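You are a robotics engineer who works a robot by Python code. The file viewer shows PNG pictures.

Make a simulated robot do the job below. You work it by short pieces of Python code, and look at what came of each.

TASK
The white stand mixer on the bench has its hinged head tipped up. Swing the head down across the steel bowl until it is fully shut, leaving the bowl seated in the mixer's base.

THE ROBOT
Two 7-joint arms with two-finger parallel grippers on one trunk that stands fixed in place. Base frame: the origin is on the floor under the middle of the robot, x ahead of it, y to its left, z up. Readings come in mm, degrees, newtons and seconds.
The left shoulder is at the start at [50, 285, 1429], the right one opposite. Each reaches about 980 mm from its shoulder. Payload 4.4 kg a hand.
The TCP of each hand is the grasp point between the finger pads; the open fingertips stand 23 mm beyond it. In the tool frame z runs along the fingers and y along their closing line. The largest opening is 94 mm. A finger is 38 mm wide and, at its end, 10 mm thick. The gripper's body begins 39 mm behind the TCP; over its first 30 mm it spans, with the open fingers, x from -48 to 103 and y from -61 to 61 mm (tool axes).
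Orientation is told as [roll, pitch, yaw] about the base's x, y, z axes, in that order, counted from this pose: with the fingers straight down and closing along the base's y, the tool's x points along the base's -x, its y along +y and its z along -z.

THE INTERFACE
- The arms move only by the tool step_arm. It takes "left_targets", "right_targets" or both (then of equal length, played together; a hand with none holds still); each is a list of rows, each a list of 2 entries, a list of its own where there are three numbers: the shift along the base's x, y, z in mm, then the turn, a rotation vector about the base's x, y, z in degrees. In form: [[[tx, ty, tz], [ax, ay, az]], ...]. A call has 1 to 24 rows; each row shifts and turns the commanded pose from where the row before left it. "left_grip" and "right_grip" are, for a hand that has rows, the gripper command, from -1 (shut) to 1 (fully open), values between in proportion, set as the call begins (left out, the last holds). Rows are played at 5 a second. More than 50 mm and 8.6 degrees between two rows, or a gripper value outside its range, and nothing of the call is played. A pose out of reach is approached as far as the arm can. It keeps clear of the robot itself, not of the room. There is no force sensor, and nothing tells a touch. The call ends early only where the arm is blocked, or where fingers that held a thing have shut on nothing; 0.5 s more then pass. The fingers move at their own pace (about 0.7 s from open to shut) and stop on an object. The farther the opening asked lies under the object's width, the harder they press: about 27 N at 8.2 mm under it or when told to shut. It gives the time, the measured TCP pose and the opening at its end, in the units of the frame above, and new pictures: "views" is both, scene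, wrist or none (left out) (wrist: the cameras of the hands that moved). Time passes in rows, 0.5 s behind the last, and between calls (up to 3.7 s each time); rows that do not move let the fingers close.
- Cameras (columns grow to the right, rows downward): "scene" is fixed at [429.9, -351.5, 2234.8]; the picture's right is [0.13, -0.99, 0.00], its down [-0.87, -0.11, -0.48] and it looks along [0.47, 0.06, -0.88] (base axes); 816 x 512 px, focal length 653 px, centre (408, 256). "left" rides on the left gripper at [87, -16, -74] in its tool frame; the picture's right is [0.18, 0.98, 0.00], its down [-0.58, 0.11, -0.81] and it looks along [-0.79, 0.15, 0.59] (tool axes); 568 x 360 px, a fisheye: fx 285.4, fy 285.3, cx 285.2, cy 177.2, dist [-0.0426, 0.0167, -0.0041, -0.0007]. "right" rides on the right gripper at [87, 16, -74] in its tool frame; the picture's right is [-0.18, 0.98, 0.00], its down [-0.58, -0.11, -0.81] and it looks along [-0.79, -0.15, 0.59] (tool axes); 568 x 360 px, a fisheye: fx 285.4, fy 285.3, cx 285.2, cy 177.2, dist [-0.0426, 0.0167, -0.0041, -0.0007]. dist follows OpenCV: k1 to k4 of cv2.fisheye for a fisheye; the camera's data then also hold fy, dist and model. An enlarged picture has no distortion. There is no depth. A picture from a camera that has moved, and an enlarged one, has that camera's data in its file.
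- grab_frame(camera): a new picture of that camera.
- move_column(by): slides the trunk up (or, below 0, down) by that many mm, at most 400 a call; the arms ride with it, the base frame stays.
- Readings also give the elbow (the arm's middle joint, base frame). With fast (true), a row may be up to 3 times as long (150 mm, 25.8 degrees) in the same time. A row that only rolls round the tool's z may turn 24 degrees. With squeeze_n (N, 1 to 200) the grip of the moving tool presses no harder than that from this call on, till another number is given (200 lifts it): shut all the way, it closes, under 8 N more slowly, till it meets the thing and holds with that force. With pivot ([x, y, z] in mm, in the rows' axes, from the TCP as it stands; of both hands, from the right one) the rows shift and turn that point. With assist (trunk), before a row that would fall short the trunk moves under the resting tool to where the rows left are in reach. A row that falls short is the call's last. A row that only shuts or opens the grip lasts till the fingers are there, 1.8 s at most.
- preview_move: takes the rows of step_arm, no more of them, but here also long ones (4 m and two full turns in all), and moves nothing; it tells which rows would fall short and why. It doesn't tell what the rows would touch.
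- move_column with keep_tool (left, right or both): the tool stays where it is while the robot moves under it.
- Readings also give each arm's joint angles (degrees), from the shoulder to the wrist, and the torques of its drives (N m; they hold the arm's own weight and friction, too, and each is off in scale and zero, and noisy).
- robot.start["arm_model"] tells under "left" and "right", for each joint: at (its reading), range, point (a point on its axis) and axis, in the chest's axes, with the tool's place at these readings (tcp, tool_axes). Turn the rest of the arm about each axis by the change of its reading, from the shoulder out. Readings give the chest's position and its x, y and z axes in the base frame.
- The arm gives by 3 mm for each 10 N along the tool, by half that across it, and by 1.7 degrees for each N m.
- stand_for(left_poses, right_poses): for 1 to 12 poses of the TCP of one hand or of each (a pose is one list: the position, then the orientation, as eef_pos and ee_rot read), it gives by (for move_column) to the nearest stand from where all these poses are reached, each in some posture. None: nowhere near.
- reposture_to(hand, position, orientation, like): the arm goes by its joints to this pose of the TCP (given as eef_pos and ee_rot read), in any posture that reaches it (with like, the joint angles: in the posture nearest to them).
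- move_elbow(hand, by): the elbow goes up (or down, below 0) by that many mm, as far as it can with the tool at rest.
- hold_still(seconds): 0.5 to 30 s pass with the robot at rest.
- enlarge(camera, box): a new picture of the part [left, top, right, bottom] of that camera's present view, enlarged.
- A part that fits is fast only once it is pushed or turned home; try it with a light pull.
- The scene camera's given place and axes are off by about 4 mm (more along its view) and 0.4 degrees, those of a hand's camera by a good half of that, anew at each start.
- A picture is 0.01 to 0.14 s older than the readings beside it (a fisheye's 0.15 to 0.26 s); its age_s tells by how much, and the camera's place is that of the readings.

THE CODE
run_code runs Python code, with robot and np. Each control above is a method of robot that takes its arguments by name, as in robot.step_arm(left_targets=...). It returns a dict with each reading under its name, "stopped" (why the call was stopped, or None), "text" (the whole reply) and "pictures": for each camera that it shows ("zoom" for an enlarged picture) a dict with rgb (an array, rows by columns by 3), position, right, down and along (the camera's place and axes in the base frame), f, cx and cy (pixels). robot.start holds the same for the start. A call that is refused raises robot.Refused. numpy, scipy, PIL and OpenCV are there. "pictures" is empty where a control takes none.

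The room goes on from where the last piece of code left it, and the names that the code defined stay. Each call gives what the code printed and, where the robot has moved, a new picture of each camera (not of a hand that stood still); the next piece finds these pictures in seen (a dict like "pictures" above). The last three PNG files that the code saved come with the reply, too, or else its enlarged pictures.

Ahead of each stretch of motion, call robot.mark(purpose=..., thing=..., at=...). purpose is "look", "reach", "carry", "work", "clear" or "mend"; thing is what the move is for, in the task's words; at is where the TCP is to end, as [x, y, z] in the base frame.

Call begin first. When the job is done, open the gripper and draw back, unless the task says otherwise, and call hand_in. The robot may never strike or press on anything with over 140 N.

Request:
begin()

```text
The code runs in /workdir/runs/start0.
t: 0.0
left_eef_pos: [510.7, 12.9, 1653.1]
left_ee_rot: [0.0, 0.0, 0.0]
left_gripper_width: 93.8
left_joint angles: [129.2, 13.8, -88.8, 78.5, 126.3, -106.5, 70.7]
left_joint torques: [23.58, 2.79, 9.43, -6.89, -0.11, 0.04, 0.0]
left_elbow: [368.4, 367.5, 1689.1]
right_eef_pos: [508.4, -491.6, 1688.8]
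right_ee_rot: [0.0, 0.1, 0.0]
right_gripper_width: 94.0
right_joint angles: [126.6, -19.7, 80.8, 79.3, 57.1, 115.2, 109.9]
right_joint torques: [22.25, -1.83, -8.11, -7.36, -0.39, -0.4, 0.38]
right_elbow: [370.5, -162.7, 1671.8]
trunk travel left (down, up): [-508.0, 55.0]
chest position: [-0.7, -0.0, 1428.4]
chest axes: [[1.0, 0.0004, 0.0], [-0.0004, 1.0, 0.0], [0.0, 0.0, 1.0]]
at 0 s; pictures: scene, right, left
```

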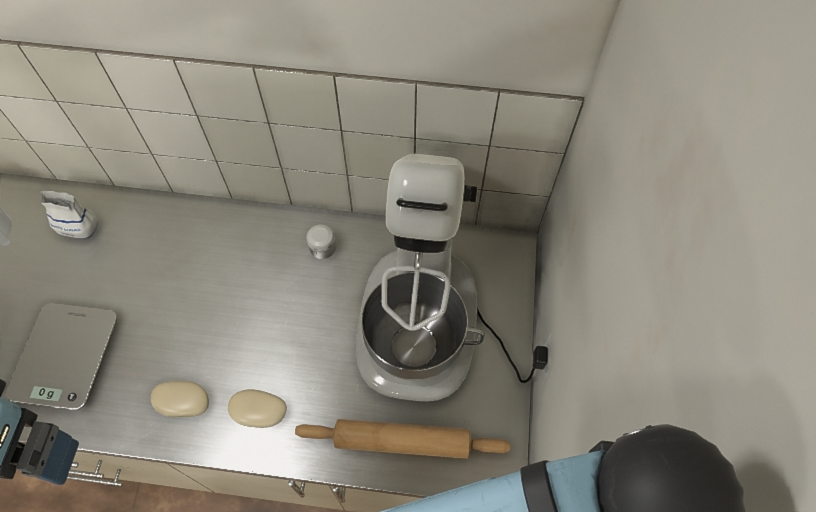

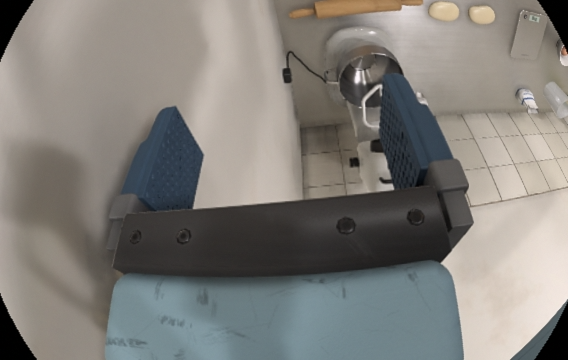

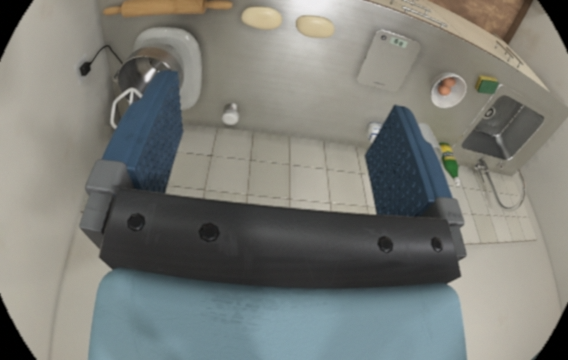

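```python
from PIL import Image
import cv2
S=robot.start
for k,v in S.items():
    if k not in('pictures','text'): print(k,v)
for c,p in S['pictures'].items():
    print(c,{k:v for k,v in p.items() if k!='rgb'})
z1=robot.enlarge(camera='scene',box=[330,130,530,410])['pictures']['zoom']
z2=robot.enlarge(camera='right',box=[310,20,450,210])['pictures']['zoom']
z3=robot.enlarge(camera='left',box=[80,10,240,150])['pictures']['zoom']
for z in (z1,z2,z3): print(z['rgb'].shape,{k:v for k,v in z.items() if k!='rgb'})
```

```text
stopped None
t 0.0
left_eef_pos [510.7, 12.9, 1653.1]
left_ee_rot [0.0, 0.0, 0.0]
left_gripper_width 93.8
left_joint angles [129.2, 13.8, -88.8, 78.5, 126.3, -106.5, 70.7]
left_joint torques [23.58, 2.79, 9.43, -6.89, -0.11, 0.04, 0.0]
left_elbow [368.4, 367.5, 1689.1]
right_eef_pos [508.4, -491.6, 1688.8]
right_ee_rot [0.0, 0.1, 0.0]
right_gripper_width 94.0
right_joint angles [126.6, -19.7, 80.8, 79.3, 57.1, 115.2, 109.9]
right_joint torques [22.25, -1.83, -8.11, -7.36, -0.39, -0.4, 0.38]
right_elbow [370.5, -162.7, 1671.8]
trunk travel left (down, up) [-508.0, 55.0]
chest position [-0.7, -0.0, 1428.4]
chest axes [[1.0, 0.0004, 0.0], [-0.0004, 1.0, 0.0], [0.0, 0.0, 1.0]]
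arm_model {'left': {'at': [129.16, 13.8, -88.84, 78.54, 126.32, -106.5, 70.69], 'range': [[-66.0, 170.0], [-23.0, 147.0], [-147.0, 147.0], [2.0, 144.0], [-164.0, 164.0], [-115.0, 115.0], [-172.0, 172.0]], 'point': [[50.0, 209.4, 0.0], [50.0, 285.0, 0.0], [144.9, 315.1, 77.3], [369.7, 365.8, 260.9], [424.5, 258.6, 308.7], [511.2, 12.7, 386.1], [511.2, 12.6, 331.1]], 'axis': [[0.0, -1.0, 0.0], [-0.6314, 0.0, 0.7754], [-0.753, -0.2386, -0.6132], [0.635, -0.0196, -0.7722], [-0.3184, 0.9042, -0.2848], [-0.9432, -0.3322, -0.0002], [-0.0005, 0.0007, 1.0]], 'slides': [False, False, False, False, False, False, False], 'tcp': [511.2, 12.5, 224.1], 'tool_axes': [[-1.0, -0.0016, -0.0005], [-0.0016, 1.0, -0.0007], [0.0005, -0.0007, -1.0]]}, 'right': {'at': [126.62, -19.74, 80.79, 79.35, 57.13, 115.16, 109.94], 'range': [[-66.0, 170.0], [-23.0, 147.0], [-147.0, 147.0], [2.0, 144.0], [-164.0, 164.0], [-115.0, 115.0], [-172.0, 172.0]], 'point': [[50.0, -209.4, 0.0], [50.0, -285.0, 0.0], [145.2, -242.4, 70.7], [370.7, -161.8, 242.4], [424.5, -260.6, 306.7], [508.4, -492.0, 422.4], [508.4, -492.0, 367.4]], 'axis': [[0.0, -1.0, 0.0], [0.5965, 0.0, -0.8026], [0.7554, 0.3377, 0.5615], [0.6322, -0.1506, -0.76], [0.3087, -0.8507, 0.4254], [0.94, 0.3412, 0.0002], [0.0003, -0.0002, -1.0]], 'slides': [False, False, False, False, False, False, False], 'tcp': [508.5, -492.0, 260.4], 'tool_axes': [[-1.0, -0.0001, -0.0003], [-0.0001, 1.0, -0.0002], [0.0003, -0.0002, -1.0]]}}
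scene {'position': array([ 429.9, -351.5, 2234.8]), 'right': array([ 0.1273, -0.9919,  0.    ]), 'down': array([-0.8727, -0.112 , -0.4752]), 'along': array([ 0.4713,  0.0605, -0.8799]), 'f': 653.2, 'cx': 408.0, 'cy': 256.0, 'age_s': 0.027}
right {'position': array([ 421.9, -474.7, 1762. ]), 'right': array([ 1.832e-01,  9.831e-01, -1.000e-04]), 'down': array([ 0.5806, -0.1081,  0.807 ]), 'along': array([ 0.7933, -0.1479, -0.5907]), 'f': 285.4, 'cx': 285.2, 'cy': 177.2, 'fy': 285.3, 'dist': array([-0.0426,  0.0167, -0.0041, -0.0007]), 'model': 'fisheye', 'age_s': 0.179}
left {'position': array([ 424.8,   -3.7, 1727.8]), 'right': array([-1.846e-01,  9.828e-01, -7.000e-04]), 'down': array([0.5806, 0.1096, 0.8068]), 'along': array([ 0.793 ,  0.1486, -0.5908]), 'f': 285.4, 'cx': 285.2, 'cy': 177.2, 'fy': 285.3, 'dist': array([-0.0426,  0.0167, -0.0041, -0.0007]), 'model': 'fisheye', 'age_s': 0.181}
(512, 816, 3) {'position': array([ 429.9, -351.5, 2234.8]), 'right': array([ 0.1273, -0.9919,  0.    ]), 'down': array([-0.8727, -0.112 , -0.4752]), 'along': array([ 0.4713,  0.0605, -0.8799]), 'f': 1194.4, 'cx': 367.8, 'cy': 230.4, 'age_s': 0.027}
(568, 568, 3) {'position': array([ 421.9, -474.7, 1762. ]), 'right': array([ 1.832e-01,  9.831e-01, -1.000e-04]), 'down': array([ 0.5806, -0.1081,  0.807 ]), 'along': array([ 0.7933, -0.1479, -0.5907]), 'f': 655.0, 'cx': 3.2, 'cy': 480.9, 'age_s': 0.179}
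(568, 568, 3) {'position': array([ 424.8,   -3.7, 1727.8]), 'right': array([-1.846e-01,  9.828e-01, -7.000e-04]), 'down': array([0.5806, 0.1096, 0.8068]), 'along': array([ 0.793 ,  0.1486, -0.5908]), 'f': 607.9, 'cx': 665.3, 'cy': 584.4, 'age_s': 0.181}
at 0 s; pictures: 002_zoom.png, 003_zoom.png, 004_zoom.png
```

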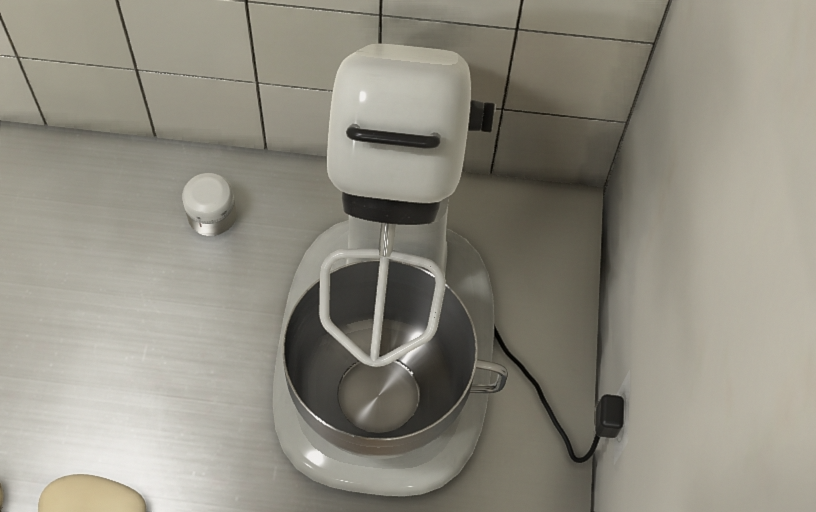

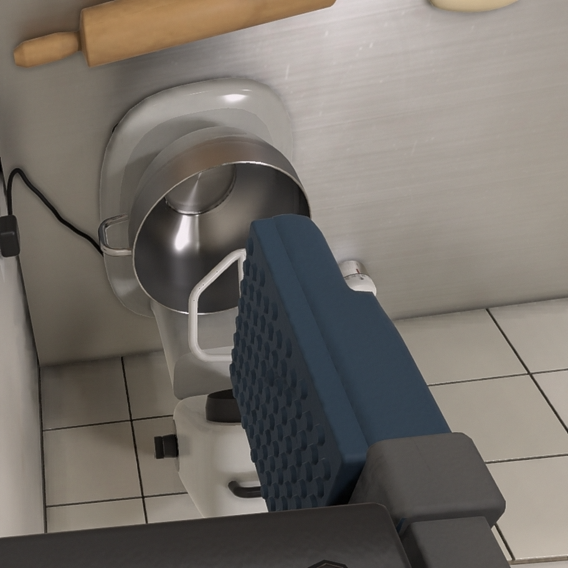

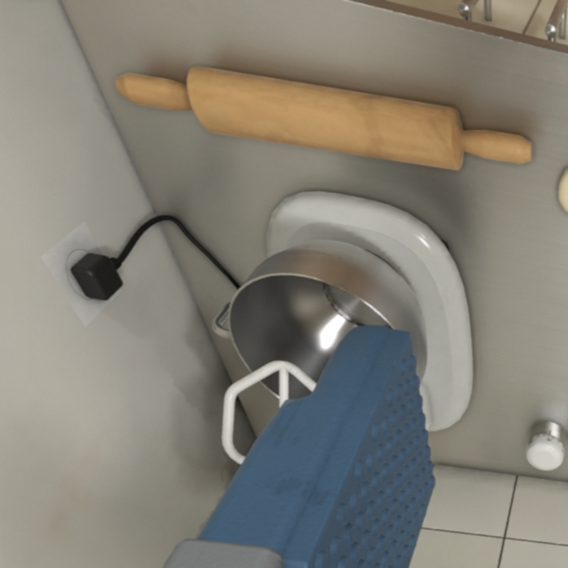

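```python
def ray(p,u,v):
    if p.get('model')=='fisheye':
        K=np.array([[p['f'],0,p['cx']],[0,p['fy'],p['cy']],[0,0,1]])
        x,y=cv2.fisheye.undistortPoints(np.array([[[u,v]]],float),K,np.array(p['dist']))[0,0]
    else:
        x=(u-p['cx'])/p['f'];y=(v-p['cy'])/p['f']
    d=x*np.array(p['right'])+y*np.array(p['down'])+np.array(p['along'])
    return np.array(p['position'],float),d/np.linalg.norm(d)
def tri(*obs):
    A=np.zeros((3,3));b=np.zeros(3);R=[ray(*o) for o in obs]
    for o,d in R:
        M=np.eye(3)-np.outer(d,d);A+=M;b+=M@o
    X=np.linalg.solve(A,b)
    return X.round(1),[round(float(np.linalg.norm(np.cross(X-o,d))),1) for o,d in R]
def proj(p,X):
    X=np.array(X,float)-p['position']
    c=np.array([X@p['right'],X@p['down'],X@p['along']])
    if p.get('model')=='fisheye':
        K=np.array([[p['f'],0,p['cx']],[0,p['fy'],p['cy']],[0,0,1]])
        return cv2.fisheye.projectPoints(c.reshape(1,1,3),np.zeros(3),np.zeros(3),K,np.array(p['dist']))[0][0,0]
    return np.array([p['cx']+p['f']*c[0]/c[2],p['cy']+p['f']*c[1]/c[2]])
def onz(p,u,v,z):
    o,d=ray(p,u,v);return (o+d*(z-o[2])/d[2]).round(1)
s0=S['pictures']['scene']
print('beater tip',tri((z1,375,362),(z3,283,366)))
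print('beater right lower corner',tri((z1,432,331),(z3,231,391),(z2,194,293)))
print('beater right upper corner',tri((z1,441,277),(z3,227,445),(z2,193,347)))
print('knob',tri((z1,488,117),(z2,159,447)))
print('handle right foot',tri((z1,436,139),(z2,233,486)))
print('pin right end',tri((s0,510,447),(z2,15,54),(z3,117,84)))
print('pin left end',tri((s0,296,430),(z3,531,150)))
print('plug',tri((z1,612,412),(z3,93,276)))
print('bench corner',tri((z1,604,187),(z2,40,366)))
print('bowl handle',tri((z1,504,373),(z2,103,246)))
z4=robot.enlarge(camera='scene',box=[365,140,495,270])['pictures']['zoom']
z5=robot.enlarge(camera='right',box=[335,120,415,200])['pictures']['zoom']
z6=robot.enlarge(camera='scene',box=[355,230,495,400])['pictures']['zoom']
```

```text
beater tip (array([ 843.7, -305.9, 1204.1]), [2.0, 2.0])
beater right lower corner (array([ 876.4, -358.9, 1213.6]), [5.5, 3.0, 2.8])
beater right upper corner (array([ 916.2, -362.7, 1249.2]), [6.4, 2.9, 3.9])
knob (array([1131.7, -390.5, 1203.9]), [3.8, 3.8])
handle right foot (array([ 985.8, -342.5, 1377.9]), [4.0, 4.0])
pin right end (array([ 725.1, -515.3,  951.7]), [4.2, 2.8, 2.4])
pin left end (array([701.7, -99. , 963.2]), [2.5, 2.5])
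plug (array([ 869.7, -547.4, 1074. ]), [4.8, 4.8])
bench corner (array([1250.3, -558.8,  896.3]), [3.1, 3.1])
bowl handle (array([ 912.7, -438.4, 1054.3]), [4.0, 4.0])
at 0 s; pictures: 005_zoom.png, 006_zoom.png, 007_zoom.png
```

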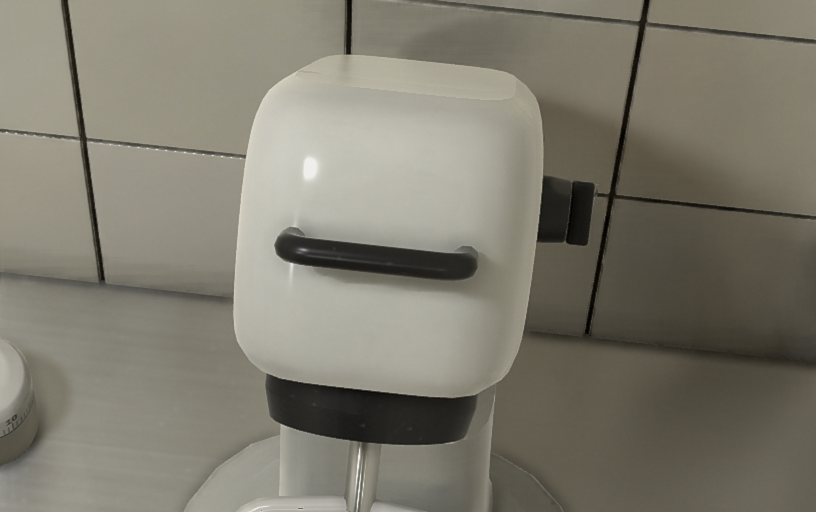

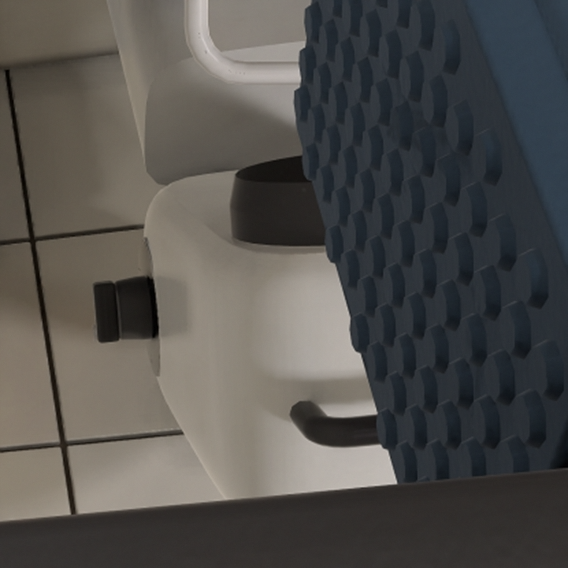

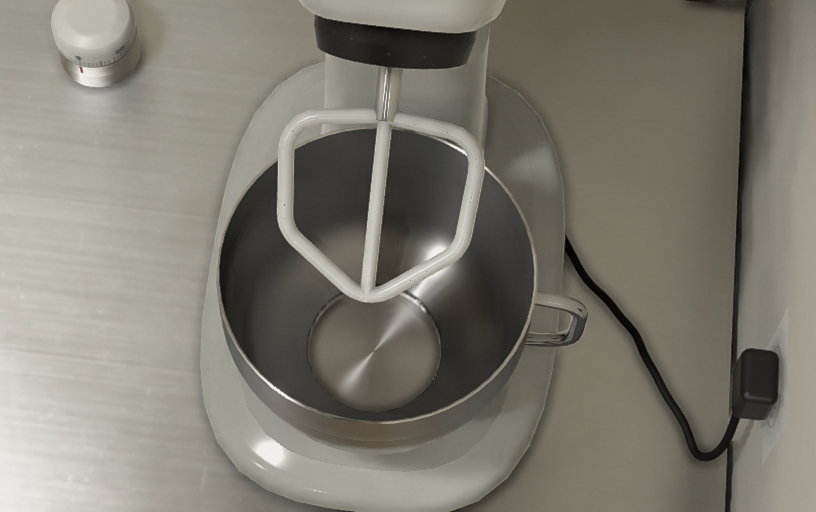

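```python
print('foot R',tri((z4,467,255),(z5,303,410)))
print('bend R',tri((z4,464,267),(z5,320,430)))
print('knob end',tri((z4,588,214),(z5,98,312)))
print('knob mid',tri((z4,569,211),(z5,118,310)))
def plane(p,a,b):
    o,d1=ray(p,*a);_,d2=ray(p,*b);n=np.cross(d1,d2);n/=np.linalg.norm(n);return n,n@o
def hit(p,uv,pl):
    o,d=ray(p,*uv);n,c=pl;return (o+d*(c-n@o)/(n@d)).round(1)
pl=plane(z4,(300,250),(450,267))
for uv in[(330,431),(378,430)]:print('bar',hit(z5,uv,pl))
zb=hit(z5,(350,431),pl)[2]
print(onz(z4,290,249,zb),onz(z4,464,268,zb))
# bowl rim
from scipy.optimize import least_squares
rim=[(z6,[(219,270),(240,345),(300,405),(380,424),(460,405),(520,345),(536,280),(515,205),(370,127),(255,180)]),
(z2,[(132,255),(145,215),(190,177),(240,162),(290,177),(160,302),(200,314)]),
(z3,[(230,320),(245,284),(290,274),(340,290),(380,315),(245,360)])]
def res(q):
    r=[]
    for p,L in rim:
        for u,v in L:
            o,d=ray(p,u,v);X=o+d*(q[2]-o[2])/d[2];r.append(np.hypot(X[0]-q[0],X[1]-q[1])-q[3])
    return r
o=least_squares(res,[930,-300,1100,100]);print(o.x,np.round(o.fun,1))
print('bottom centre',[onz(z6,374,351,z) for z in(950,960,970,980)])
z7=robot.enlarge(camera='right',box=[335,70,405,140])['pictures']['zoom']
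z8=robot.enlarge(camera='left',box=[100,75,160,135])['pictures']['zoom']
```

```text
foot R (array([ 991.9, -341.2, 1371.7]), [3.5, 3.5])
bend R (array([ 971.4, -341.4, 1395. ]), [4.0, 4.0])
knob end (array([1131.2, -394.5, 1204.3]), [4.1, 4.1])
knob mid (array([1131.7, -384.9, 1204.2]), [3.7, 3.7])
bar [ 963.7 -343.9 1402.8]
bar [ 962.  -328.3 1405.6]
[ 963.1 -270.9 1404.3] [ 963.  -338.  1404.3]
[ 902.81634623 -307.62612195 1106.24460792   98.91667514] [ 3.1  1.7  2.1  0.3 -0.6 -2.8 -4.7 -5.   0.6  3.   5.9  5.7  0.3 -2.4
 -7.   0.3 -0.4  1.1  3.2  1.6 -2.5 -2.  -1.6]
bottom centre [array([ 907.3, -302.2,  950. ]), array([ 903.6, -302.6,  960. ]), array([ 899.9, -303. ,  970. ]), array([ 896.2, -303.3,  980. ])]
at 0 s; pictures: 008_zoom.png, 009_zoom.png
```

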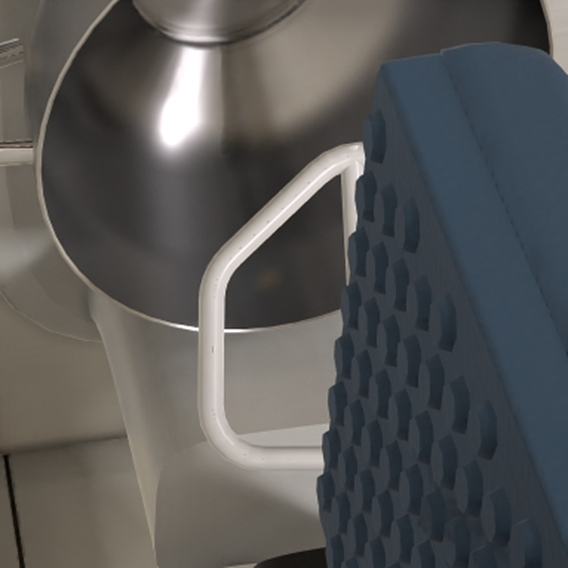

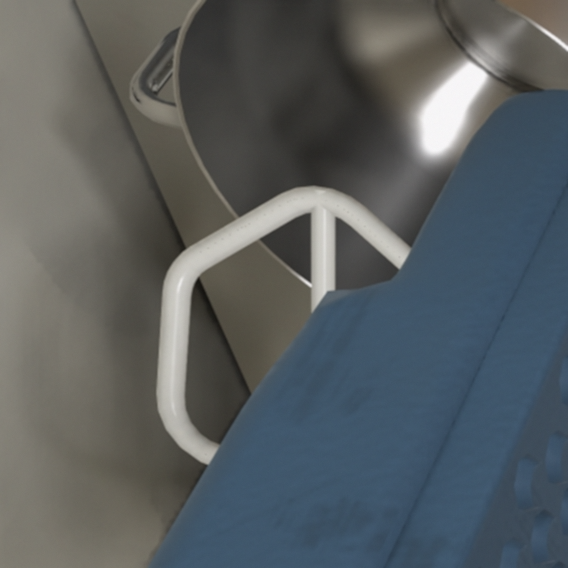

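```python
from scipy.spatial.transform import Rotation as Rot, Slerp
R0=np.diag([-1.,1,-1])
def Rof(rpy): return Rot.from_euler('xyz',rpy,degrees=True).as_matrix()@R0
def rpyof(R): return Rot.from_matrix(R@R0.T).as_euler('xyz',degrees=True)
def Rgrip(p,side):
    p=np.radians(p);z=np.array([np.cos(p),0,-np.sin(p)]);x=np.array([0,side,0.]);return np.c_[x,np.cross(z,x),z]
def rows_from(poses,P,R):
    rows=[]
    for p,r in poses:
        rows.append([[float(a) for a in np.array(p)-P],[float(a) for a in Rot.from_matrix(r@R.T).as_rotvec(degrees=True)]]);P=np.array(p,float);R=r
    return rows
P=np.array(S['right_eef_pos']);R=Rof(S['right_ee_rot'])
H=np.array([963,-305,1404.])
for side in(1,-1):
    Rg=Rgrip(35,side);Pg=H-Rg[:,2]*120
    n=16;sl=Slerp([0,1],Rot.from_matrix([R,Rg]))
    poses=[(P+(Pg-P)*t,sl(t).as_matrix()) for t in np.arange(1,n+1)/n]+[(H-Rg[:,2]*d,Rg) for d in(80,40,0)]
    r=robot.preview_move(right_targets=rows_from(poses,P,R));print(side,rpyof(Rg),{k:v for k,v in r.items() if k!='text'},r['text'])
    print(robot.stand_for(right_poses=[list(H)+list(rpyof(Rg))])['text'])
print([onz(s0,u,v,925) for u,v in[(529,465),(537,234),(420,497),(80,452)]])
```

```text
1 [ 55.   0. -90.] {'stopped': None, 'right hand would fall short': "row 3, 9, 10, 11, 12, 13, 14, 15, 16, 18, 19 (row 3: the arm would meet the robot's body; short by 8.0 mm and 2.0 degrees; another posture of the arm reaches the last pose; with assist the robot looks for a place from which the rows are in reach)", 'pictures': {}} right hand would fall short: row 3, 9, 10, 11, 12, 13, 14, 15, 16, 18, 19 (row 3: the arm would meet the robot's body; short by 8.0 mm and 2.0 degrees; another posture of the arm reaches the last pose; with assist the robot looks for a place from which the rows are in reach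)
by: None
-1 [-55.   0.  90.] {'stopped': None, 'right hand would fall short': "row 1, 2, 3, 4, 5, 6, 7, 8, 9, 10, 11, 12, 13, 14, 15, 16 (row 1: the arm would meet the robot's body; short by 9.0 mm and 2.0 degrees; another posture of the arm reaches the last pose; with assist the robot looks for a place from which the rows are in reach)", 'pictures': {}} right hand would fall short: row 1, 2, 3, 4, 5, 6, 7, 8, 9, 10, 11, 12, 13, 14, 15, 16 (row 1: the arm would meet the robot's body; short by 9.0 mm and 2.0 degrees; another posture of the arm reaches the last pose; with assist the robot looks for a place from which the rows are in reach)
by: None
[array([ 703.6, -553.4,  925. ]), array([1227.1, -551.1,  925. ]), array([ 618.1, -350.3,  925. ]), array([616.3, 321. , 925. ])]
at 0 s; pictures: scene
```

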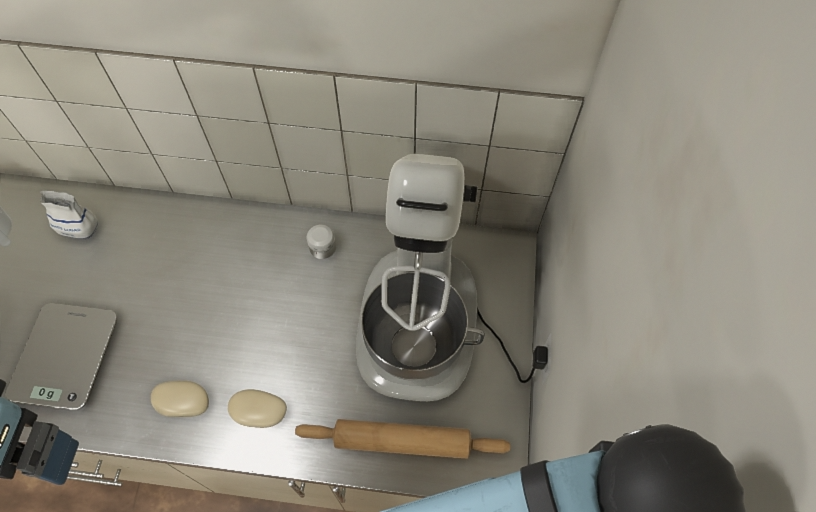

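```python
AM=S['arm_model']['right'];q0=np.array(AM['at']);RG=np.array(AM['range'])
def fk(q,chest=np.array(S['chest position'])):
    T=np.eye(4);pts=[];axs=[]
    for i in range(7):
        a=np.array(AM['axis'][i]);p=np.array(AM['point'][i])
        pts.append(T[:3,:3]@p+T[:3,3]+chest);axs.append(T[:3,:3]@a)
        Ri=Rot.from_rotvec(a/np.linalg.norm(a)*np.radians(q[i]-q0[i])).as_matrix()
        Ti=np.eye(4);Ti[:3,:3]=Ri;Ti[:3,3]=p-Ri@p;T=T@Ti
    return T[:3,:3]@np.array(AM['tcp'])+T[:3,3]+chest,T[:3,:3]@np.array(AM['tool_axes']).T,np.array(pts),np.array(axs)
def ik(P,R,qs,w=0.02):
    def f(q):
        p,r,_,_=fk(q);return np.r_[p-P,Rot.from_matrix(r@R.T).as_rotvec(degrees=True)*5,w*(q-qs)]
    o=least_squares(f,np.clip(qs,RG[:,0]+.1,RG[:,1]-.1),bounds=(RG[:,0],RG[:,1]));return o.x,np.linalg.norm(o.fun[:6])
for side in(1,-1):
  for p in(0,15,25,30,35,45):
    Rg=Rgrip(p,side);Pg=H-Rg[:,2]*8
    q,e=ik(Pg,Rg,q0)
    print(side,p,robot.stand_for(right_poses=[list(Pg)+list(rpyof(Rg))])['text'],q.round(0),round(e,1),fk(q)[2][3].round(0))
```

```text
1 0 by: 0.0 [111. -12. 147.  54. 164.  29. 139.] 30.6 [ 441. -209. 1562.]
1 15 by: 0.0 [110. -17. 135.  54. 142.  21. 172.] 0.0 [ 435. -173. 1552.]
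1 25 by: 0.0 [115. -14. 147.  56. 129.  17. 172.] 29.4 [ 429. -194. 1584.]
1 30 by: 0.0 [115. -15. 147.  58. 127.  18. 172.] 51.0 [ 426. -189. 1588.]
1 35 by: 0.0 [116. -15. 147.  60. 126.  18. 172.] 72.6 [ 424. -186. 1592.]
1 45 by: None [117. -16. 147.  64. 123.  19. 172.] 116.0 [ 419. -180. 1599.]
-1 0 by: 0.0 [ 76.  26. -65.  54. 164.  25. 172.] 22.7 [ 427. -449. 1343.]
-1 15 by: 0.0 [101. -23. 111.  54. 144.  28.  12.] 0.1 [ 438. -138. 1494.]
-1 25 by: 0.0 [ 92. -23.  85.  50. 132.  40.  45.] 0.0 [ 445. -142. 1441.]
-1 30 by: 0.0 [ 95. -21.  92.  47. 121.  41.  50.] 0.0 [ 447. -152. 1464.]
-1 35 by: 0.0 [ 98. -19.  97.  43. 110.  43.  55.] 0.0 [ 449. -166. 1481.]
-1 45 by: None [100. -14. 102.  32.  93.  51.  67.] 0.0 [ 456. -204. 1496.]
at 0 s; pictures: scene
```

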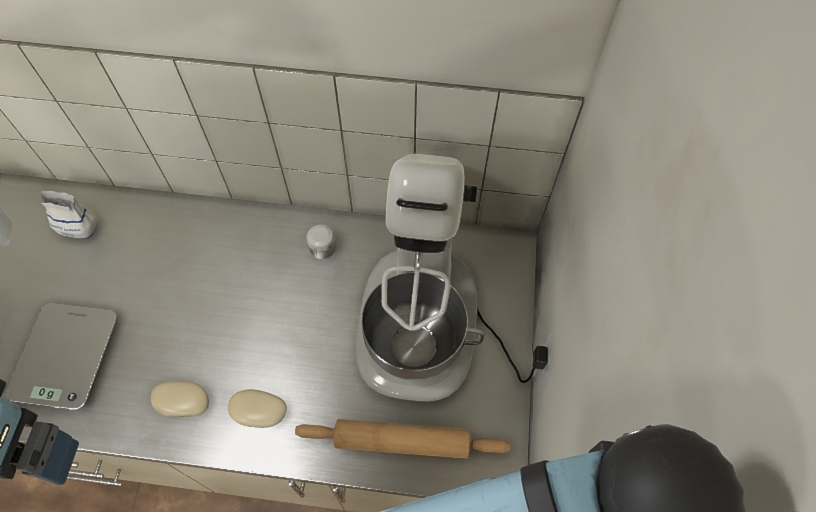

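```python
GP=np.array([[x,y,z] for x in(-48,103) for y in(-61,61) for z in(-69,-39)]+[[x,y,z] for x in(60,120) for y in(-15,50) for z in(-105,-55)]+[[x,y,23] for x in(-19,19) for y in(-57,57)])
def smooth(t): t=np.clip(t,0,1);return t*t*(3-2*t)
def path1(side,p,back,n=18,t0=0.15,Pg=None):
    Rg=Rgrip(p,side)
    if Pg is None: Pg=H-Rg[:,2]*back
    C=np.array([P[0]+70,-340,P[2]-80])
    out=[]
    for t in np.arange(1,n+1)/n:
        pos=(1-t)**2*P+2*t*(1-t)*C+t*t*Pg
        yaw=-side*90*np.clip((t-t0)/(1-t0),0,1)
        Rr=Rot.from_euler('y',-(90-p)*t,degrees=True).as_matrix()@Rot.from_euler('z',yaw,degrees=True).as_matrix()@R0
        out.append((pos,Rr))
    return out
HG=np.array([1105,-305,1155.])
def arc(H0,HG,a): return HG+Rot.from_euler('y',-a,degrees=True).apply(H0-HG)
for side in(1,-1):
  for t0 in(0.15,0.3):
    ps=path1(side,33,120,n=15,t0=t0)
    print([int((GP@r.T+p)[:,1].min()) for p,r in ps])
    ps+=[(H,Rgrip(33,side))]+[(arc(H,HG,a),Rgrip(33-a*0.7,side)) for a in(10,20,30,40,50,55)]
    print(side,t0,robot.preview_move(right_targets=rows_from(ps,P,R))['text'])
```

```text
[-532, -514, -500, -488, -476, -464, -452, -440, -428, -415, -403, -390, -377, -365, -353]
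1 0.15 right hand would fall short: row 1, 2, 3, 4, 5, 6, 7, 8, 9, 10, 11, 12, 13, 14, 15, 16, 17, 18, 19, 20, 21, 22 (row 1: the arm would meet the robot's body; short by 19.0 mm and 3.0 degrees; another posture of the arm reaches the last pose; with assist the robot looks for a place from which the rows are in reach)
[-532, -514, -496, -480, -467, -459, -449, -439, -429, -417, -405, -393, -380, -366, -353]
1 0.3 right hand would fall short: row 1, 2, 3, 4, 5, 6, 7, 8, 9, 10, 11, 12, 13, 14, 15, 16, 17, 18, 19, 20, 21, 22 (row 1: the arm would meet the robot's body; short by 19.0 mm and 3.0 degrees; another posture of the arm reaches the last pose; with assist the robot looks for a place from which the rows are in reach)
[-532, -514, -505, -500, -495, -489, -483, -476, -468, -460, -451, -441, -436, -431, -425]
-1 0.15 right hand would fall short: row 1, 2, 3, 4, 5, 6, 7, 8, 9, 10, 11, 12, 13, 14, 15, 16, 17, 18, 19, 20, 21, 22 (row 1: the arm would meet the robot's body; short by 19.0 mm and 3.0 degrees; another posture of the arm reaches the last pose; with assist the robot looks for a place from which the rows are in reach)
[-532, -514, -496, -480, -472, -471, -469, -467, -463, -458, -451, -442, -435, -431, -425]
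-1 0.3 right hand would fall short: row 1, 2, 3, 4, 5, 6, 7, 8, 9, 10, 11, 12, 13, 14, 15, 16, 17, 18, 19, 20, 21, 22 (row 1: the arm would meet the robot's body; short by 19.0 mm and 3.0 degrees; another posture of the arm reaches the last pose; with assist the robot looks for a place from which the rows are in reach)
at 0 s; pictures: scene
```

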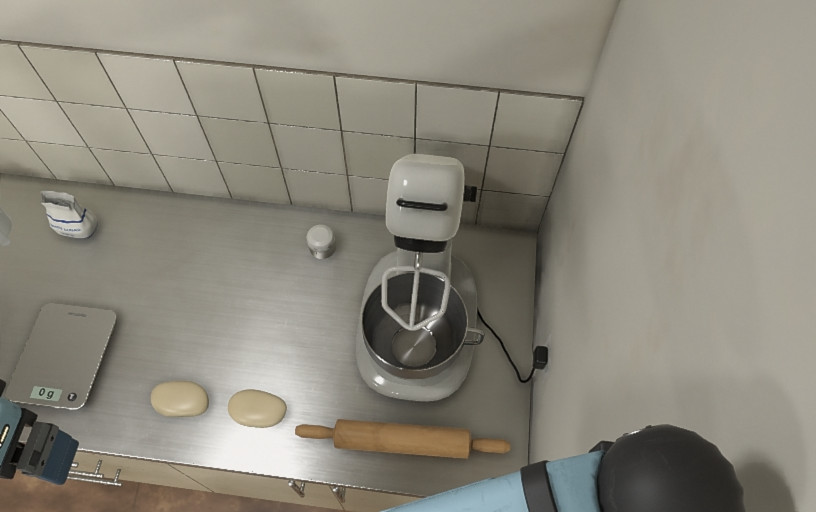

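```python
def pv(rows): return robot.preview_move(right_targets=rows)['text']
for d in([20,0,0],[0,20,0],[0,0,-20],[20,10,0],[30,10,-20]):
    print(d,pv([[d,[0,0,0]]]))
for a in([0,-5,0],[0,0,5],[0,0,-5],[5,0,0],[-5,0,0]):
    print('rot',a,pv([[[0,0,0],a]]))
for side,qs in((-1,[85,-10,50,50,140,55,50]),(-1,[115,-8,140,50,70,25,70]),(1,[75,-5,20,50,0,-55,90]),(1,[75,-5,20,50,160,55,-90]),(-1,[75,-5,20,50,0,-55,-90])):
    Rg=Rgrip(33,side);qs=np.array(qs,float)
    for Pg,Rr in[(H-Rg[:,2]*120,Rg),(H,Rg),(arc(H,HG,25),Rgrip(17,side)),(arc(H,HG,50),Rgrip(0,side))]:
        qs,e=ik(Pg,Rr,qs);print(side,qs.round(0),round(e,1),fk(qs)[2][3].round(0))
```

```text
[20, 0, 0] every row is in reach
[0, 20, 0] right hand would fall short: row 1 (row 1: the arm would meet the robot's body; short by 14.0 mm and 0.0 degrees; another posture of the arm reaches the last pose; with assist the robot looks for a place from which the rows are in reach)
[0, 0, -20] every row is in reach
[20, 10, 0] every row is in reach
[30, 10, -20] every row is in reach
rot [0, -5, 0] every row is in reach
rot [0, 0, 5] every row is in reach
rot [0, 0, -5] every row is in reach
rot [5, 0, 0] every row is in reach
rot [-5, 0, 0] every row is in reach
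-1 [ 76. -23.  42.  71. 149.  73.  61.] 0.0 [ 433. -133. 1347.]
-1 [ 80. -13.  43.  42. 149.  55.  70.] 0.0 [ 458. -206. 1372.]
-1 [ 57. -23.  37.  75. 164.  49.  59.] 21.0 [ 387. -132. 1230.]
-1 [ 33.  16. -17.  81. 164.  23. 127.] 0.0 [ 286. -394. 1098.]
-1 [129. -19. 147.  71.  90.  26.  28.] 0.0 [ 370. -160. 1670.]
-1 [109. -13. 135.  42.  78.  28.  52.] 0.0 [ 444. -204. 1549.]
-1 [113. -23. 142.  76. 163.  33. -33.] 0.0 [ 415. -132. 1568.]
-1 [106. -15. 147.  79. 164.  56. -45.] 89.7 [ 446. -185. 1527.]
1 [ 67.  -5.  11.  71.  -7. -80.  81.] 0.0 [ 442. -249. 1282.]
1 [ 75.  -3.  11.  42.  -7. -59.  83.] 0.0 [ 459. -270. 1337.]
1 [ 48.  -5.  10.  76.  -1. -51.  79.] 0.0 [ 375. -248. 1165.]
1 [ 31.  -2.   5.  81.   9. -22.  78.] 0.0 [ 283. -274. 1079.]
1 [  69.  -12.   22.   71.  164.   79. -106.] 0.0 [ 440. -202. 1297.]
1 [  76.   -7.   23.   42.  164.   58. -102.] 0.0 [ 459. -243. 1346.]
1 [  57.  -23.   37.   75.  164.   49. -121.] 21.0 [ 387. -132. 1230.]
1 [ 33.  16. -17.  81. 164.  23. -53.] 0.0 [ 286. -394. 1098.]
-1 [ 67.  -5.  11.  71.  -7. -80. -99.] 0.0 [ 442. -249. 1282.]
-1 [ 75.  -3.  11.  42.  -7. -59. -97.] 0.0 [ 459. -270. 1337.]
-1 [  48.   -5.   10.   76.   -1.  -51. -101.] 0.0 [ 375. -248. 1165.]
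-1 [  31.   -2.    5.   81.    9.  -22. -102.] 0.0 [ 283. -275. 1079.]
at 0 s; pictures: scene
```

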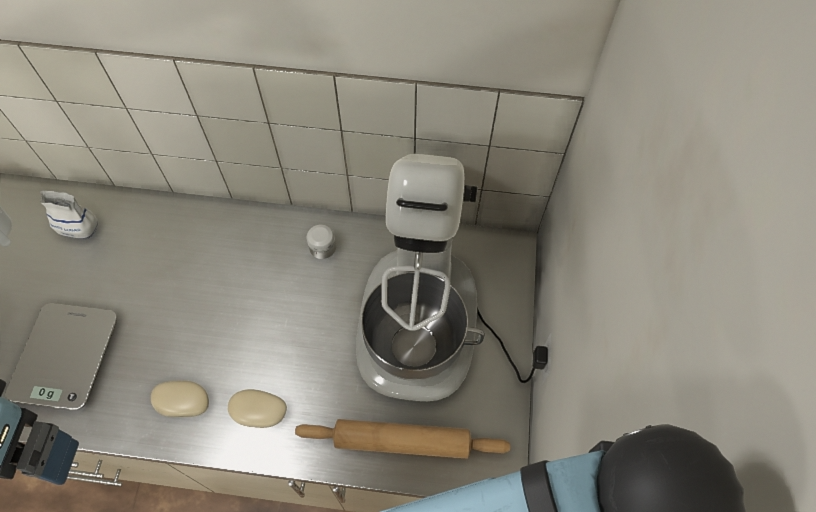

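```python
def jpath(qa,qb,n,ex=np.ones(7)):
    out=[];qs=[]
    for t in np.arange(1,n+1)/n:
        q=qa+(qb-qa)*t**ex;p,r,pts,_=fk(q);out.append((p,Rot.from_matrix(r).as_matrix()));qs.append(pts)
    return out,qs
side=-1;Rg=Rgrip(33,side);Pg=H-Rg[:,2]*110
for seed in([80,-15,45,70,140,70,60],[70,-8,25,70,160,75,70],[128,-15,145,70,80,26,30]):
    qb,e=ik(Pg,Rg,np.array(seed,float));print(qb.round(0),e)
    ps,pts=jpath(q0,qb,17)
    print('tcp',[tuple(p.round(0).astype(int).tolist()) for p,r in ps][::2])
    print('miny',[int((GP@r.T+p)[:,1].min()) for p,r in ps]);print('wrist y',[int(p[5][1]) for p in pts])
    for pe in(10,20,30):
        ps2=ps+[(H,Rg)]+[(arc(H,HG,a),Rgrip(33-(33-pe)*a/50,side)) for a in(10,20,30,40,50,55)]
        print(pe,pv(rows_from(ps2,P,R)))
```

```text
[ 77. -23.  44.  69. 148.  72.  61.] 0.0014146319113382856
tcp [(532, -493, 1679), (582, -492, 1661), (631, -485, 1642), (681, -471, 1621), (728, -451, 1598), (772, -423, 1571), (812, -389, 1539), (845, -349, 1504), (871, -305, 1464)]
miny [-560, -566, -570, -573, -574, -573, -569, -563, -555, -544, -530, -514, -496, -481, -464, -445, -425]
wrist y [-485, -477, -469, -460, -451, -441, -431, -420, -409, -397, -385, -373, -360, -347, -333, -319, -305]
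10 right hand would fall short: row 20, 21, 22, 23, 24 (row 20: the arm would meet the robot's body; short by 11.0 mm and 1.0 degrees; another posture of the arm reaches the last pose; with assist the robot looks for a place from which the rows are in reach)
20 right hand would fall short: row 20, 21, 22, 23, 24 (row 20: the arm would meet the robot's body; short by 13.0 mm and 1.0 degrees; another posture of the arm reaches the last pose; with assist the robot looks for a place from which the rows are in reach)
30 right hand would fall short: row 21, 22, 23, 24 (row 21: the arm would meet the robot's body; short by 47.0 mm and 1.0 degrees; another posture of the arm reaches the last pose; with assist the robot looks for a place from which the rows are in reach)
[ 70. -14.  25.  69. 162.  76.  72.] 0.00027999469131987595
tcp [(530, -498, 1681), (576, -505, 1668), (623, -505, 1655), (671, -497, 1641), (720, -478, 1622), (767, -449, 1597), (809, -409, 1563), (845, -361, 1519), (871, -305, 1464)]
miny [-562, -570, -578, -583, -587, -588, -587, -582, -575, -565, -551, -534, -514, -493, -473, -450, -425]
wrist y [-489, -485, -480, -474, -466, -458, -448, -438, -426, -413, -400, -386, -371, -355, -339, -322, -305]
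10 right hand would fall short: row 20, 21, 22, 23, 24 (row 20: the arm would meet the robot's body; short by 11.0 mm and 1.0 degrees; another posture of the arm reaches the last pose; with assist the robot looks for a place from which the rows are in reach)
20 right hand would fall short: row 20, 21, 22, 23, 24 (row 20: the arm would meet the robot's body; short by 11.0 mm and 1.0 degrees; another posture of the arm reaches the last pose; with assist the robot looks for a place from which the rows are in reach)
30 right hand would fall short: row 21, 22, 23, 24 (row 21: the arm would meet the robot's body; short by 47.0 mm and 1.0 degrees; another posture of the arm reaches the last pose; with assist the robot looks for a place from which the rows are in reach)
[128. -18. 147.  69.  89.  25.  29.] 0.0027876469766790063
tcp [(534, -499, 1670), (587, -503, 1633), (640, -497, 1597), (692, -481, 1564), (740, -455, 1535), (783, -423, 1511), (820, -386, 1491), (849, -346, 1476), (871, -305, 1464)]
miny [-572, -587, -597, -603, -605, -602, -596, -585, -572, -556, -540, -524, -506, -487, -467, -446, -424]
wrist y [-494, -494, -492, -489, -484, -477, -469, -458, -447, -433, -419, -403, -385, -367, -347, -326, -305]
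10 right hand would fall short: row 21, 22, 23, 24 (row 21: the arm would meet the robot's body; short by 36.0 mm and 3.0 degrees; another posture of the arm reaches the last pose; with assist the robot looks for a place from which the rows are in reach)
20 right hand would fall short: row 21, 23, 24 (row 21: the arm would meet the robot's body; short by 24.0 mm and 1.0 degrees; another posture of the arm reaches the last pose; with assist the robot looks for a place from which the rows are in reach)
30 every row is in reach
at 0 s; pictures: scene
```

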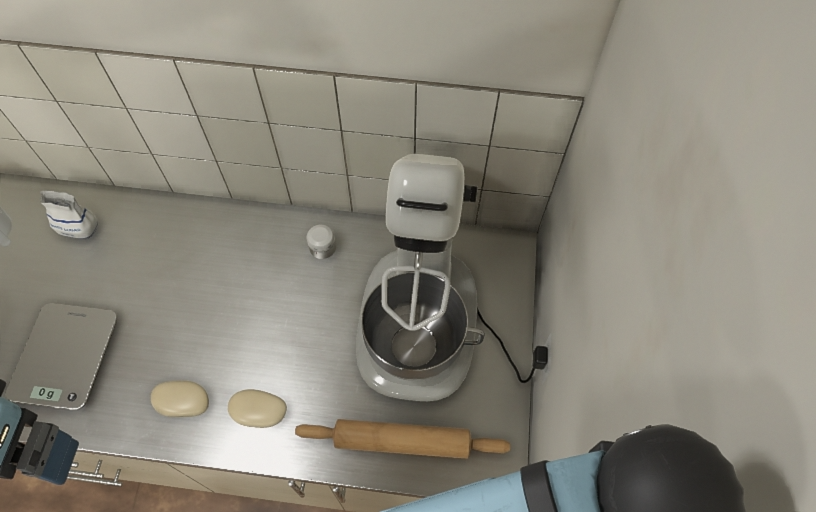

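```python
def Rg2(p,psi,side=-1):
    # psi: heading to the left, about the closing line
    Rb=Rgrip(p,side);up=Rb[:,1]*np.sign(Rb[2,1])
    return Rot.from_rotvec(up*np.radians(psi)).as_matrix()@Rb
def path2(p,psi,back,n=16,ey=1.3,er=1.5,ep=1.0,side=-1,Pg=None):
    Rg=Rg2(p,psi,side)
    if Pg is None:Pg=H-Rg[:,2]*back
    out=[]
    for t in np.arange(1,n+1)/n:
        pos=P+(Pg-P)*np.array([t,t**ey,t])
        Rr=Rot.from_euler('y',-(90-p)*t**ep,degrees=True).as_matrix()@Rot.from_euler('x',psi*t,degrees=True).as_matrix()@Rot.from_euler('z',-side*90*t**er,degrees=True).as_matrix()@R0
        out.append((pos,Rr))
    assert np.allclose(out[-1][1],Rg,atol=1e-6)
    return out
import time
t_=time.time()
for psi in(0,10,20,-10):
  for ey in(1.0,1.3):
    ps=path2(33,psi,110,ey=ey)
    print('psi',psi,'ey',ey,[int((GP@r.T+p)[:,1].min()) for p,r in ps][:10],[int((p-162*r[:,2])[1]) for p,r in ps][:6])
    for pe in(10,30):
        ps2=ps+[(H,Rg2(33,psi))]+[(arc(H,HG,a),Rg2(33-(33-pe)*a/50,psi)) for a in(10,20,30,40,50,58)]
        print('   ',pe,pv(rows_from(ps2,P,R))[:150])
print(time.time()-t_)
```

```text
psi 0 ey 1.0 [-543, -536, -530, -524, -519, -515, -509, -504, -498, -490] [-479, -468, -456, -444, -433, -421]
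    10 right hand would fall short: row 1, 2, 3, 4, 5, 6, 7, 8, 9, 10, 11, 12, 13, 14, 15, 16, 17, 18, 19, 20, 21, 22, 23 (row 1: the arm would meet the robo
    30 right hand would fall short: row 1, 2, 3, 4, 5, 6, 7, 8, 9, 10, 11, 12, 13, 14, 15, 16, 17, 18, 19, 20, 21, 22, 23 (row 1: the arm would meet the robo
psi 0 ey 1.3 [-550, -547, -544, -540, -537, -532, -527, -521, -514, -505] [-486, -479, -470, -460, -450, -439]
    10 right hand would fall short: row 20, 21, 22, 23 (row 20: the arm would meet the robot's body; short by 47.0 mm and 4.0 degrees; another posture of the
    30 right hand would fall short: row 21, 22, 23 (row 21: the arm would meet the robot's body; short by 34.0 mm and 0.0 degrees; another posture of the arm
psi 10 ey 1.0 [-545, -540, -536, -532, -529, -526, -523, -519, -515, -509] [-482, -474, -465, -456, -448, -439]
    10 right hand would fall short: row 19, 20, 21, 22, 23 (row 19: joint 2, 5 at its end (1 is at the shoulder); short by 19.0 mm and 2.0 degrees; another p
    30 right hand would fall short: row 20, 21, 22, 23 (row 20: the arm would meet the robot's body; short by 42.0 mm and 0.0 degrees; another posture of the
psi 10 ey 1.3 [-551, -549, -548, -546, -544, -542, -539, -535, -530, -523] [-488, -483, -477, -471, -463, -455]
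    10 right hand would fall short: row 19, 20, 21, 22, 23 (row 19: joint 2, 5 at its end (1 is at the shoulder); short by 19.0 mm and 2.0 degrees; another p
    30 right hand would fall short: row 20, 21, 22, 23 (row 20: the arm would meet the robot's body; short by 42.0 mm and 0.0 degrees; another posture of the
psi 20 ey 1.0 [-547, -543, -541, -539, -538, -537, -535, -533, -530, -526] [-485, -480, -474, -468, -462, -456]
    10 right hand would fall short: row 19, 20, 21, 22, 23 (row 19: joint 2, 5 at its end (1 is at the shoulder); short by 18.0 mm and 2.0 degrees; another p
    30 right hand would fall short: row 20, 21, 22, 23 (row 20: joint 2, 5 at its end (1 is at the shoulder); short by 39.0 mm and 1.0 degrees; another postu
psi 20 ey 1.3 [-552, -552, -552, -552, -552, -551, -550, -547, -543, -538] [-491, -488, -485, -481, -476, -471]
    10 right hand would fall short: row 19, 20, 21, 22, 23 (row 19: joint 2, 5 at its end (1 is at the shoulder); short by 18.0 mm and 2.0 degrees; another p
    30 right hand would fall short: row 20, 21, 22, 23 (row 20: joint 2, 5 at its end (1 is at the shoulder); short by 40.0 mm and 1.0 degrees; another postu
psi -10 ey 1.0 [-541, -533, -525, -518, -511, -505, -498, -491, -482, -473] [-476, -462, -447, -433, -418, -403]
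    10 right hand would fall short: row 2, 3, 4, 5, 6, 7, 8, 9, 10, 11, 12, 13, 14, 15, 16, 17, 18, 19, 20, 21, 22, 23 (row 2: the arm would meet the robot's
    30 right hand would fall short: row 2, 3, 4, 5, 6, 7, 8, 9, 10, 11, 12, 13, 14, 15, 16, 17, 18, 19, 20, 21, 22, 23 (row 2: the arm would meet the robot's
psi -10 ey 1.3 [-549, -544, -540, -535, -530, -524, -518, -510, -501, -490] [-484, -474, -462, -450, -437, -423]
    10 every row is in reach
    30 every row is in reach
9.592394828796387
at 0 s; pictures: scene
```

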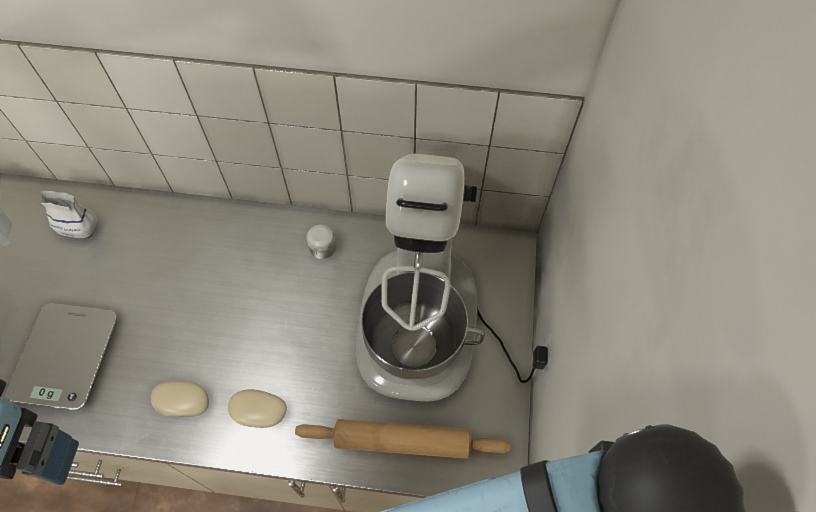

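```python
for psi in(-5,-8,-12):
    ps=path2(33,psi,110,ey=1.3,n=14)
    for dH,dG in(([0,0,0],[0,0,0]),([12,0,-15],[10,0,-25]),([-15,-6,15],[-15,-6,0]),([0,6,0],[0,6,-20])):
        Hh=H+dH;Gg=HG+dG
        for pe in(10,25):
            ps2=ps+[(Hh,Rg2(33,psi))]+[(arc(Hh,Gg,a),Rg2(33-(33-pe)*a/50,psi)) for a in(7,14,21,28,35,42,50,58)]
            print(psi,dH,pe,pv(rows_from(ps2,P,R))[:130])
    qs=q0.copy()
    for i,(p,r) in enumerate(ps2):
        qs,e=ik(p,r,qs)
        if i in(6,13,14,16,18,20,22):print('   ',i,qs.round(0),round(e,1),fk(qs)[2][3].round(0))
```

```text
-5 [0, 0, 0] 10 right hand would fall short: row 20, 21, 22, 23 (row 20: the arm would meet the robot's body; short by 39.0 mm and 4.0 degrees; an
-5 [0, 0, 0] 25 right hand would fall short: row 21, 22, 23 (row 21: the arm would meet the robot's body; short by 18.0 mm and 1.0 degrees; anothe
-5 [12, 0, -15] 10 right hand would fall short: row 19, 20, 21, 22, 23 (row 19: the arm would meet the robot's body; short by 4.0 mm and 0.0 degrees;
-5 [12, 0, -15] 25 right hand would fall short: row 21, 22, 23 (row 21: the arm would meet the robot's body; short by 22.0 mm and 1.0 degrees; anothe
-5 [-15, -6, 15] 10 right hand would fall short: row 19, 20, 21, 22, 23 (row 19: the arm would meet the robot's body; short by 12.0 mm and 1.0 degrees
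-5 [-15, -6, 15] 25 right hand would fall short: row 21, 22, 23 (row 21: the arm would meet the robot's body; short by 35.0 mm and 1.0 degrees; anothe
-5 [0, 6, 0] 10 right hand would fall short: row 19, 20, 21, 22, 23 (row 19: the arm would meet the robot's body; short by 6.0 mm and 1.0 degrees;
-5 [0, 6, 0] 25 right hand would fall short: row 21, 22, 23 (row 21: the arm would meet the robot's body; short by 28.0 mm and 1.0 degrees; anothe
    6 [ 95. -23.  55.  82. 114. 108. 100.] 0.0 [ 439. -136. 1477.]
    13 [ 74. -22.  36.  69. 146.  71.  68.] 0.0 [ 432. -139. 1333.]
    14 [ 79. -13.  38.  42. 146.  54.  77.] 0.0 [ 457. -205. 1364.]
    16 [ 67. -20.  37.  65. 151.  58.  68.] 0.0 [ 421. -150. 1286.]
    18 [ 55. -23.  33.  78. 157.  58.  65.] 0.0 [ 380. -131. 1219.]
    20 [ 45. -23.  29.  84. 163.  54.  64.] 0.0 [ 336. -130. 1163.]
    22 [ 37. -23.  28.  83. 164.  44.  66.] 15.9 [ 298. -130. 1127.]
-8 [0, 0, 0] 10 right hand would fall short: row 3, 20, 21, 22, 23 (row 3: the arm would meet the robot's body; short by 22.0 mm and 4.0 degrees; 
-8 [0, 0, 0] 25 right hand would fall short: row 3, 23 (row 3: the arm would meet the robot's body; short by 22.0 mm and 4.0 degrees; another post
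-8 [12, 0, -15] 10 right hand would fall short: row 3, 20, 21, 22, 23 (row 3: the arm would meet the robot's body; short by 22.0 mm and 4.0 degrees; 
-8 [12, 0, -15] 25 right hand would fall short: row 3, 22, 23 (row 3: the arm would meet the robot's body; short by 22.0 mm and 4.0 degrees; another 
-8 [-15, -6, 15] 10 right hand would fall short: row 3, 20, 21, 22, 23 (row 3: the arm would meet the robot's body; short by 22.0 mm and 4.0 degrees; 
-8 [-15, -6, 15] 25 right hand would fall short: row 3, 22, 23 (row 3: the arm would meet the robot's body; short by 22.0 mm and 4.0 degrees; another 
-8 [0, 6, 0] 10 right hand would fall short: row 3, 20, 21, 22, 23 (row 3: the arm would meet the robot's body; short by 22.0 mm and 4.0 degrees; 
-8 [0, 6, 0] 25 right hand would fall short: row 3, 22, 23 (row 3: the arm would meet the robot's body; short by 22.0 mm and 4.0 degrees; another 
    6 [ 94. -23.  53.  82. 115. 108. 100.] 0.0 [ 440. -136. 1470.]
    13 [ 73. -22.  34.  69. 144.  70.  71.] 0.0 [ 430. -139. 1327.]
    14 [ 78. -12.  35.  41. 144.  54.  81.] 0.0 [ 457. -205. 1361.]
    16 [ 66. -20.  35.  64. 148.  58.  72.] 0.0 [ 420. -153. 1281.]
    18 [ 55. -23.  32.  77. 154.  57.  68.] 0.0 [ 378. -131. 1217.]
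    20 [ 44. -23.  28.  84. 159.  53.  67.] 0.0 [ 334. -130. 1161.]
    22 [ 36. -23.  28.  83. 164.  42.  66.] 3.0 [ 295. -130. 1125.]
-12 [0, 0, 0] 10 every row is in reach
-12 [0, 0, 0] 25 every row is in reach
-12 [12, 0, -15] 10 every row is in reach
-12 [12, 0, -15] 25 every row is in reach
-12 [-15, -6, 15] 10 every row is in reach
-12 [-15, -6, 15] 25 every row is in reach
-12 [0, 6, 0] 10 every row is in reach
-12 [0, 6, 0] 25 every row is in reach
    6 [ 93. -23.  51.  83. 115. 108. 101.] 0.0 [ 441. -135. 1461.]
    13 [ 72. -22.  31.  68. 140.  69.  76.] 0.0 [ 429. -139. 1322.]
    14 [ 78. -12.  32.  40. 140.  54.  86.] 0.0 [ 456. -207. 1359.]
    16 [ 65. -19.  31.  64. 144.  57.  77.] 0.0 [ 419. -157. 1275.]
    18 [ 54. -23.  30.  77. 148.  56.  72.] 0.0 [ 376. -130. 1214.]
    20 [ 44. -23.  26.  83. 154.  51.  72.] 0.0 [ 332. -129. 1159.]
    22 [ 36. -23.  26.  83. 158.  41.  72.] 0.0 [ 292. -132. 1121.]
at 0 s; pictures: scene
```

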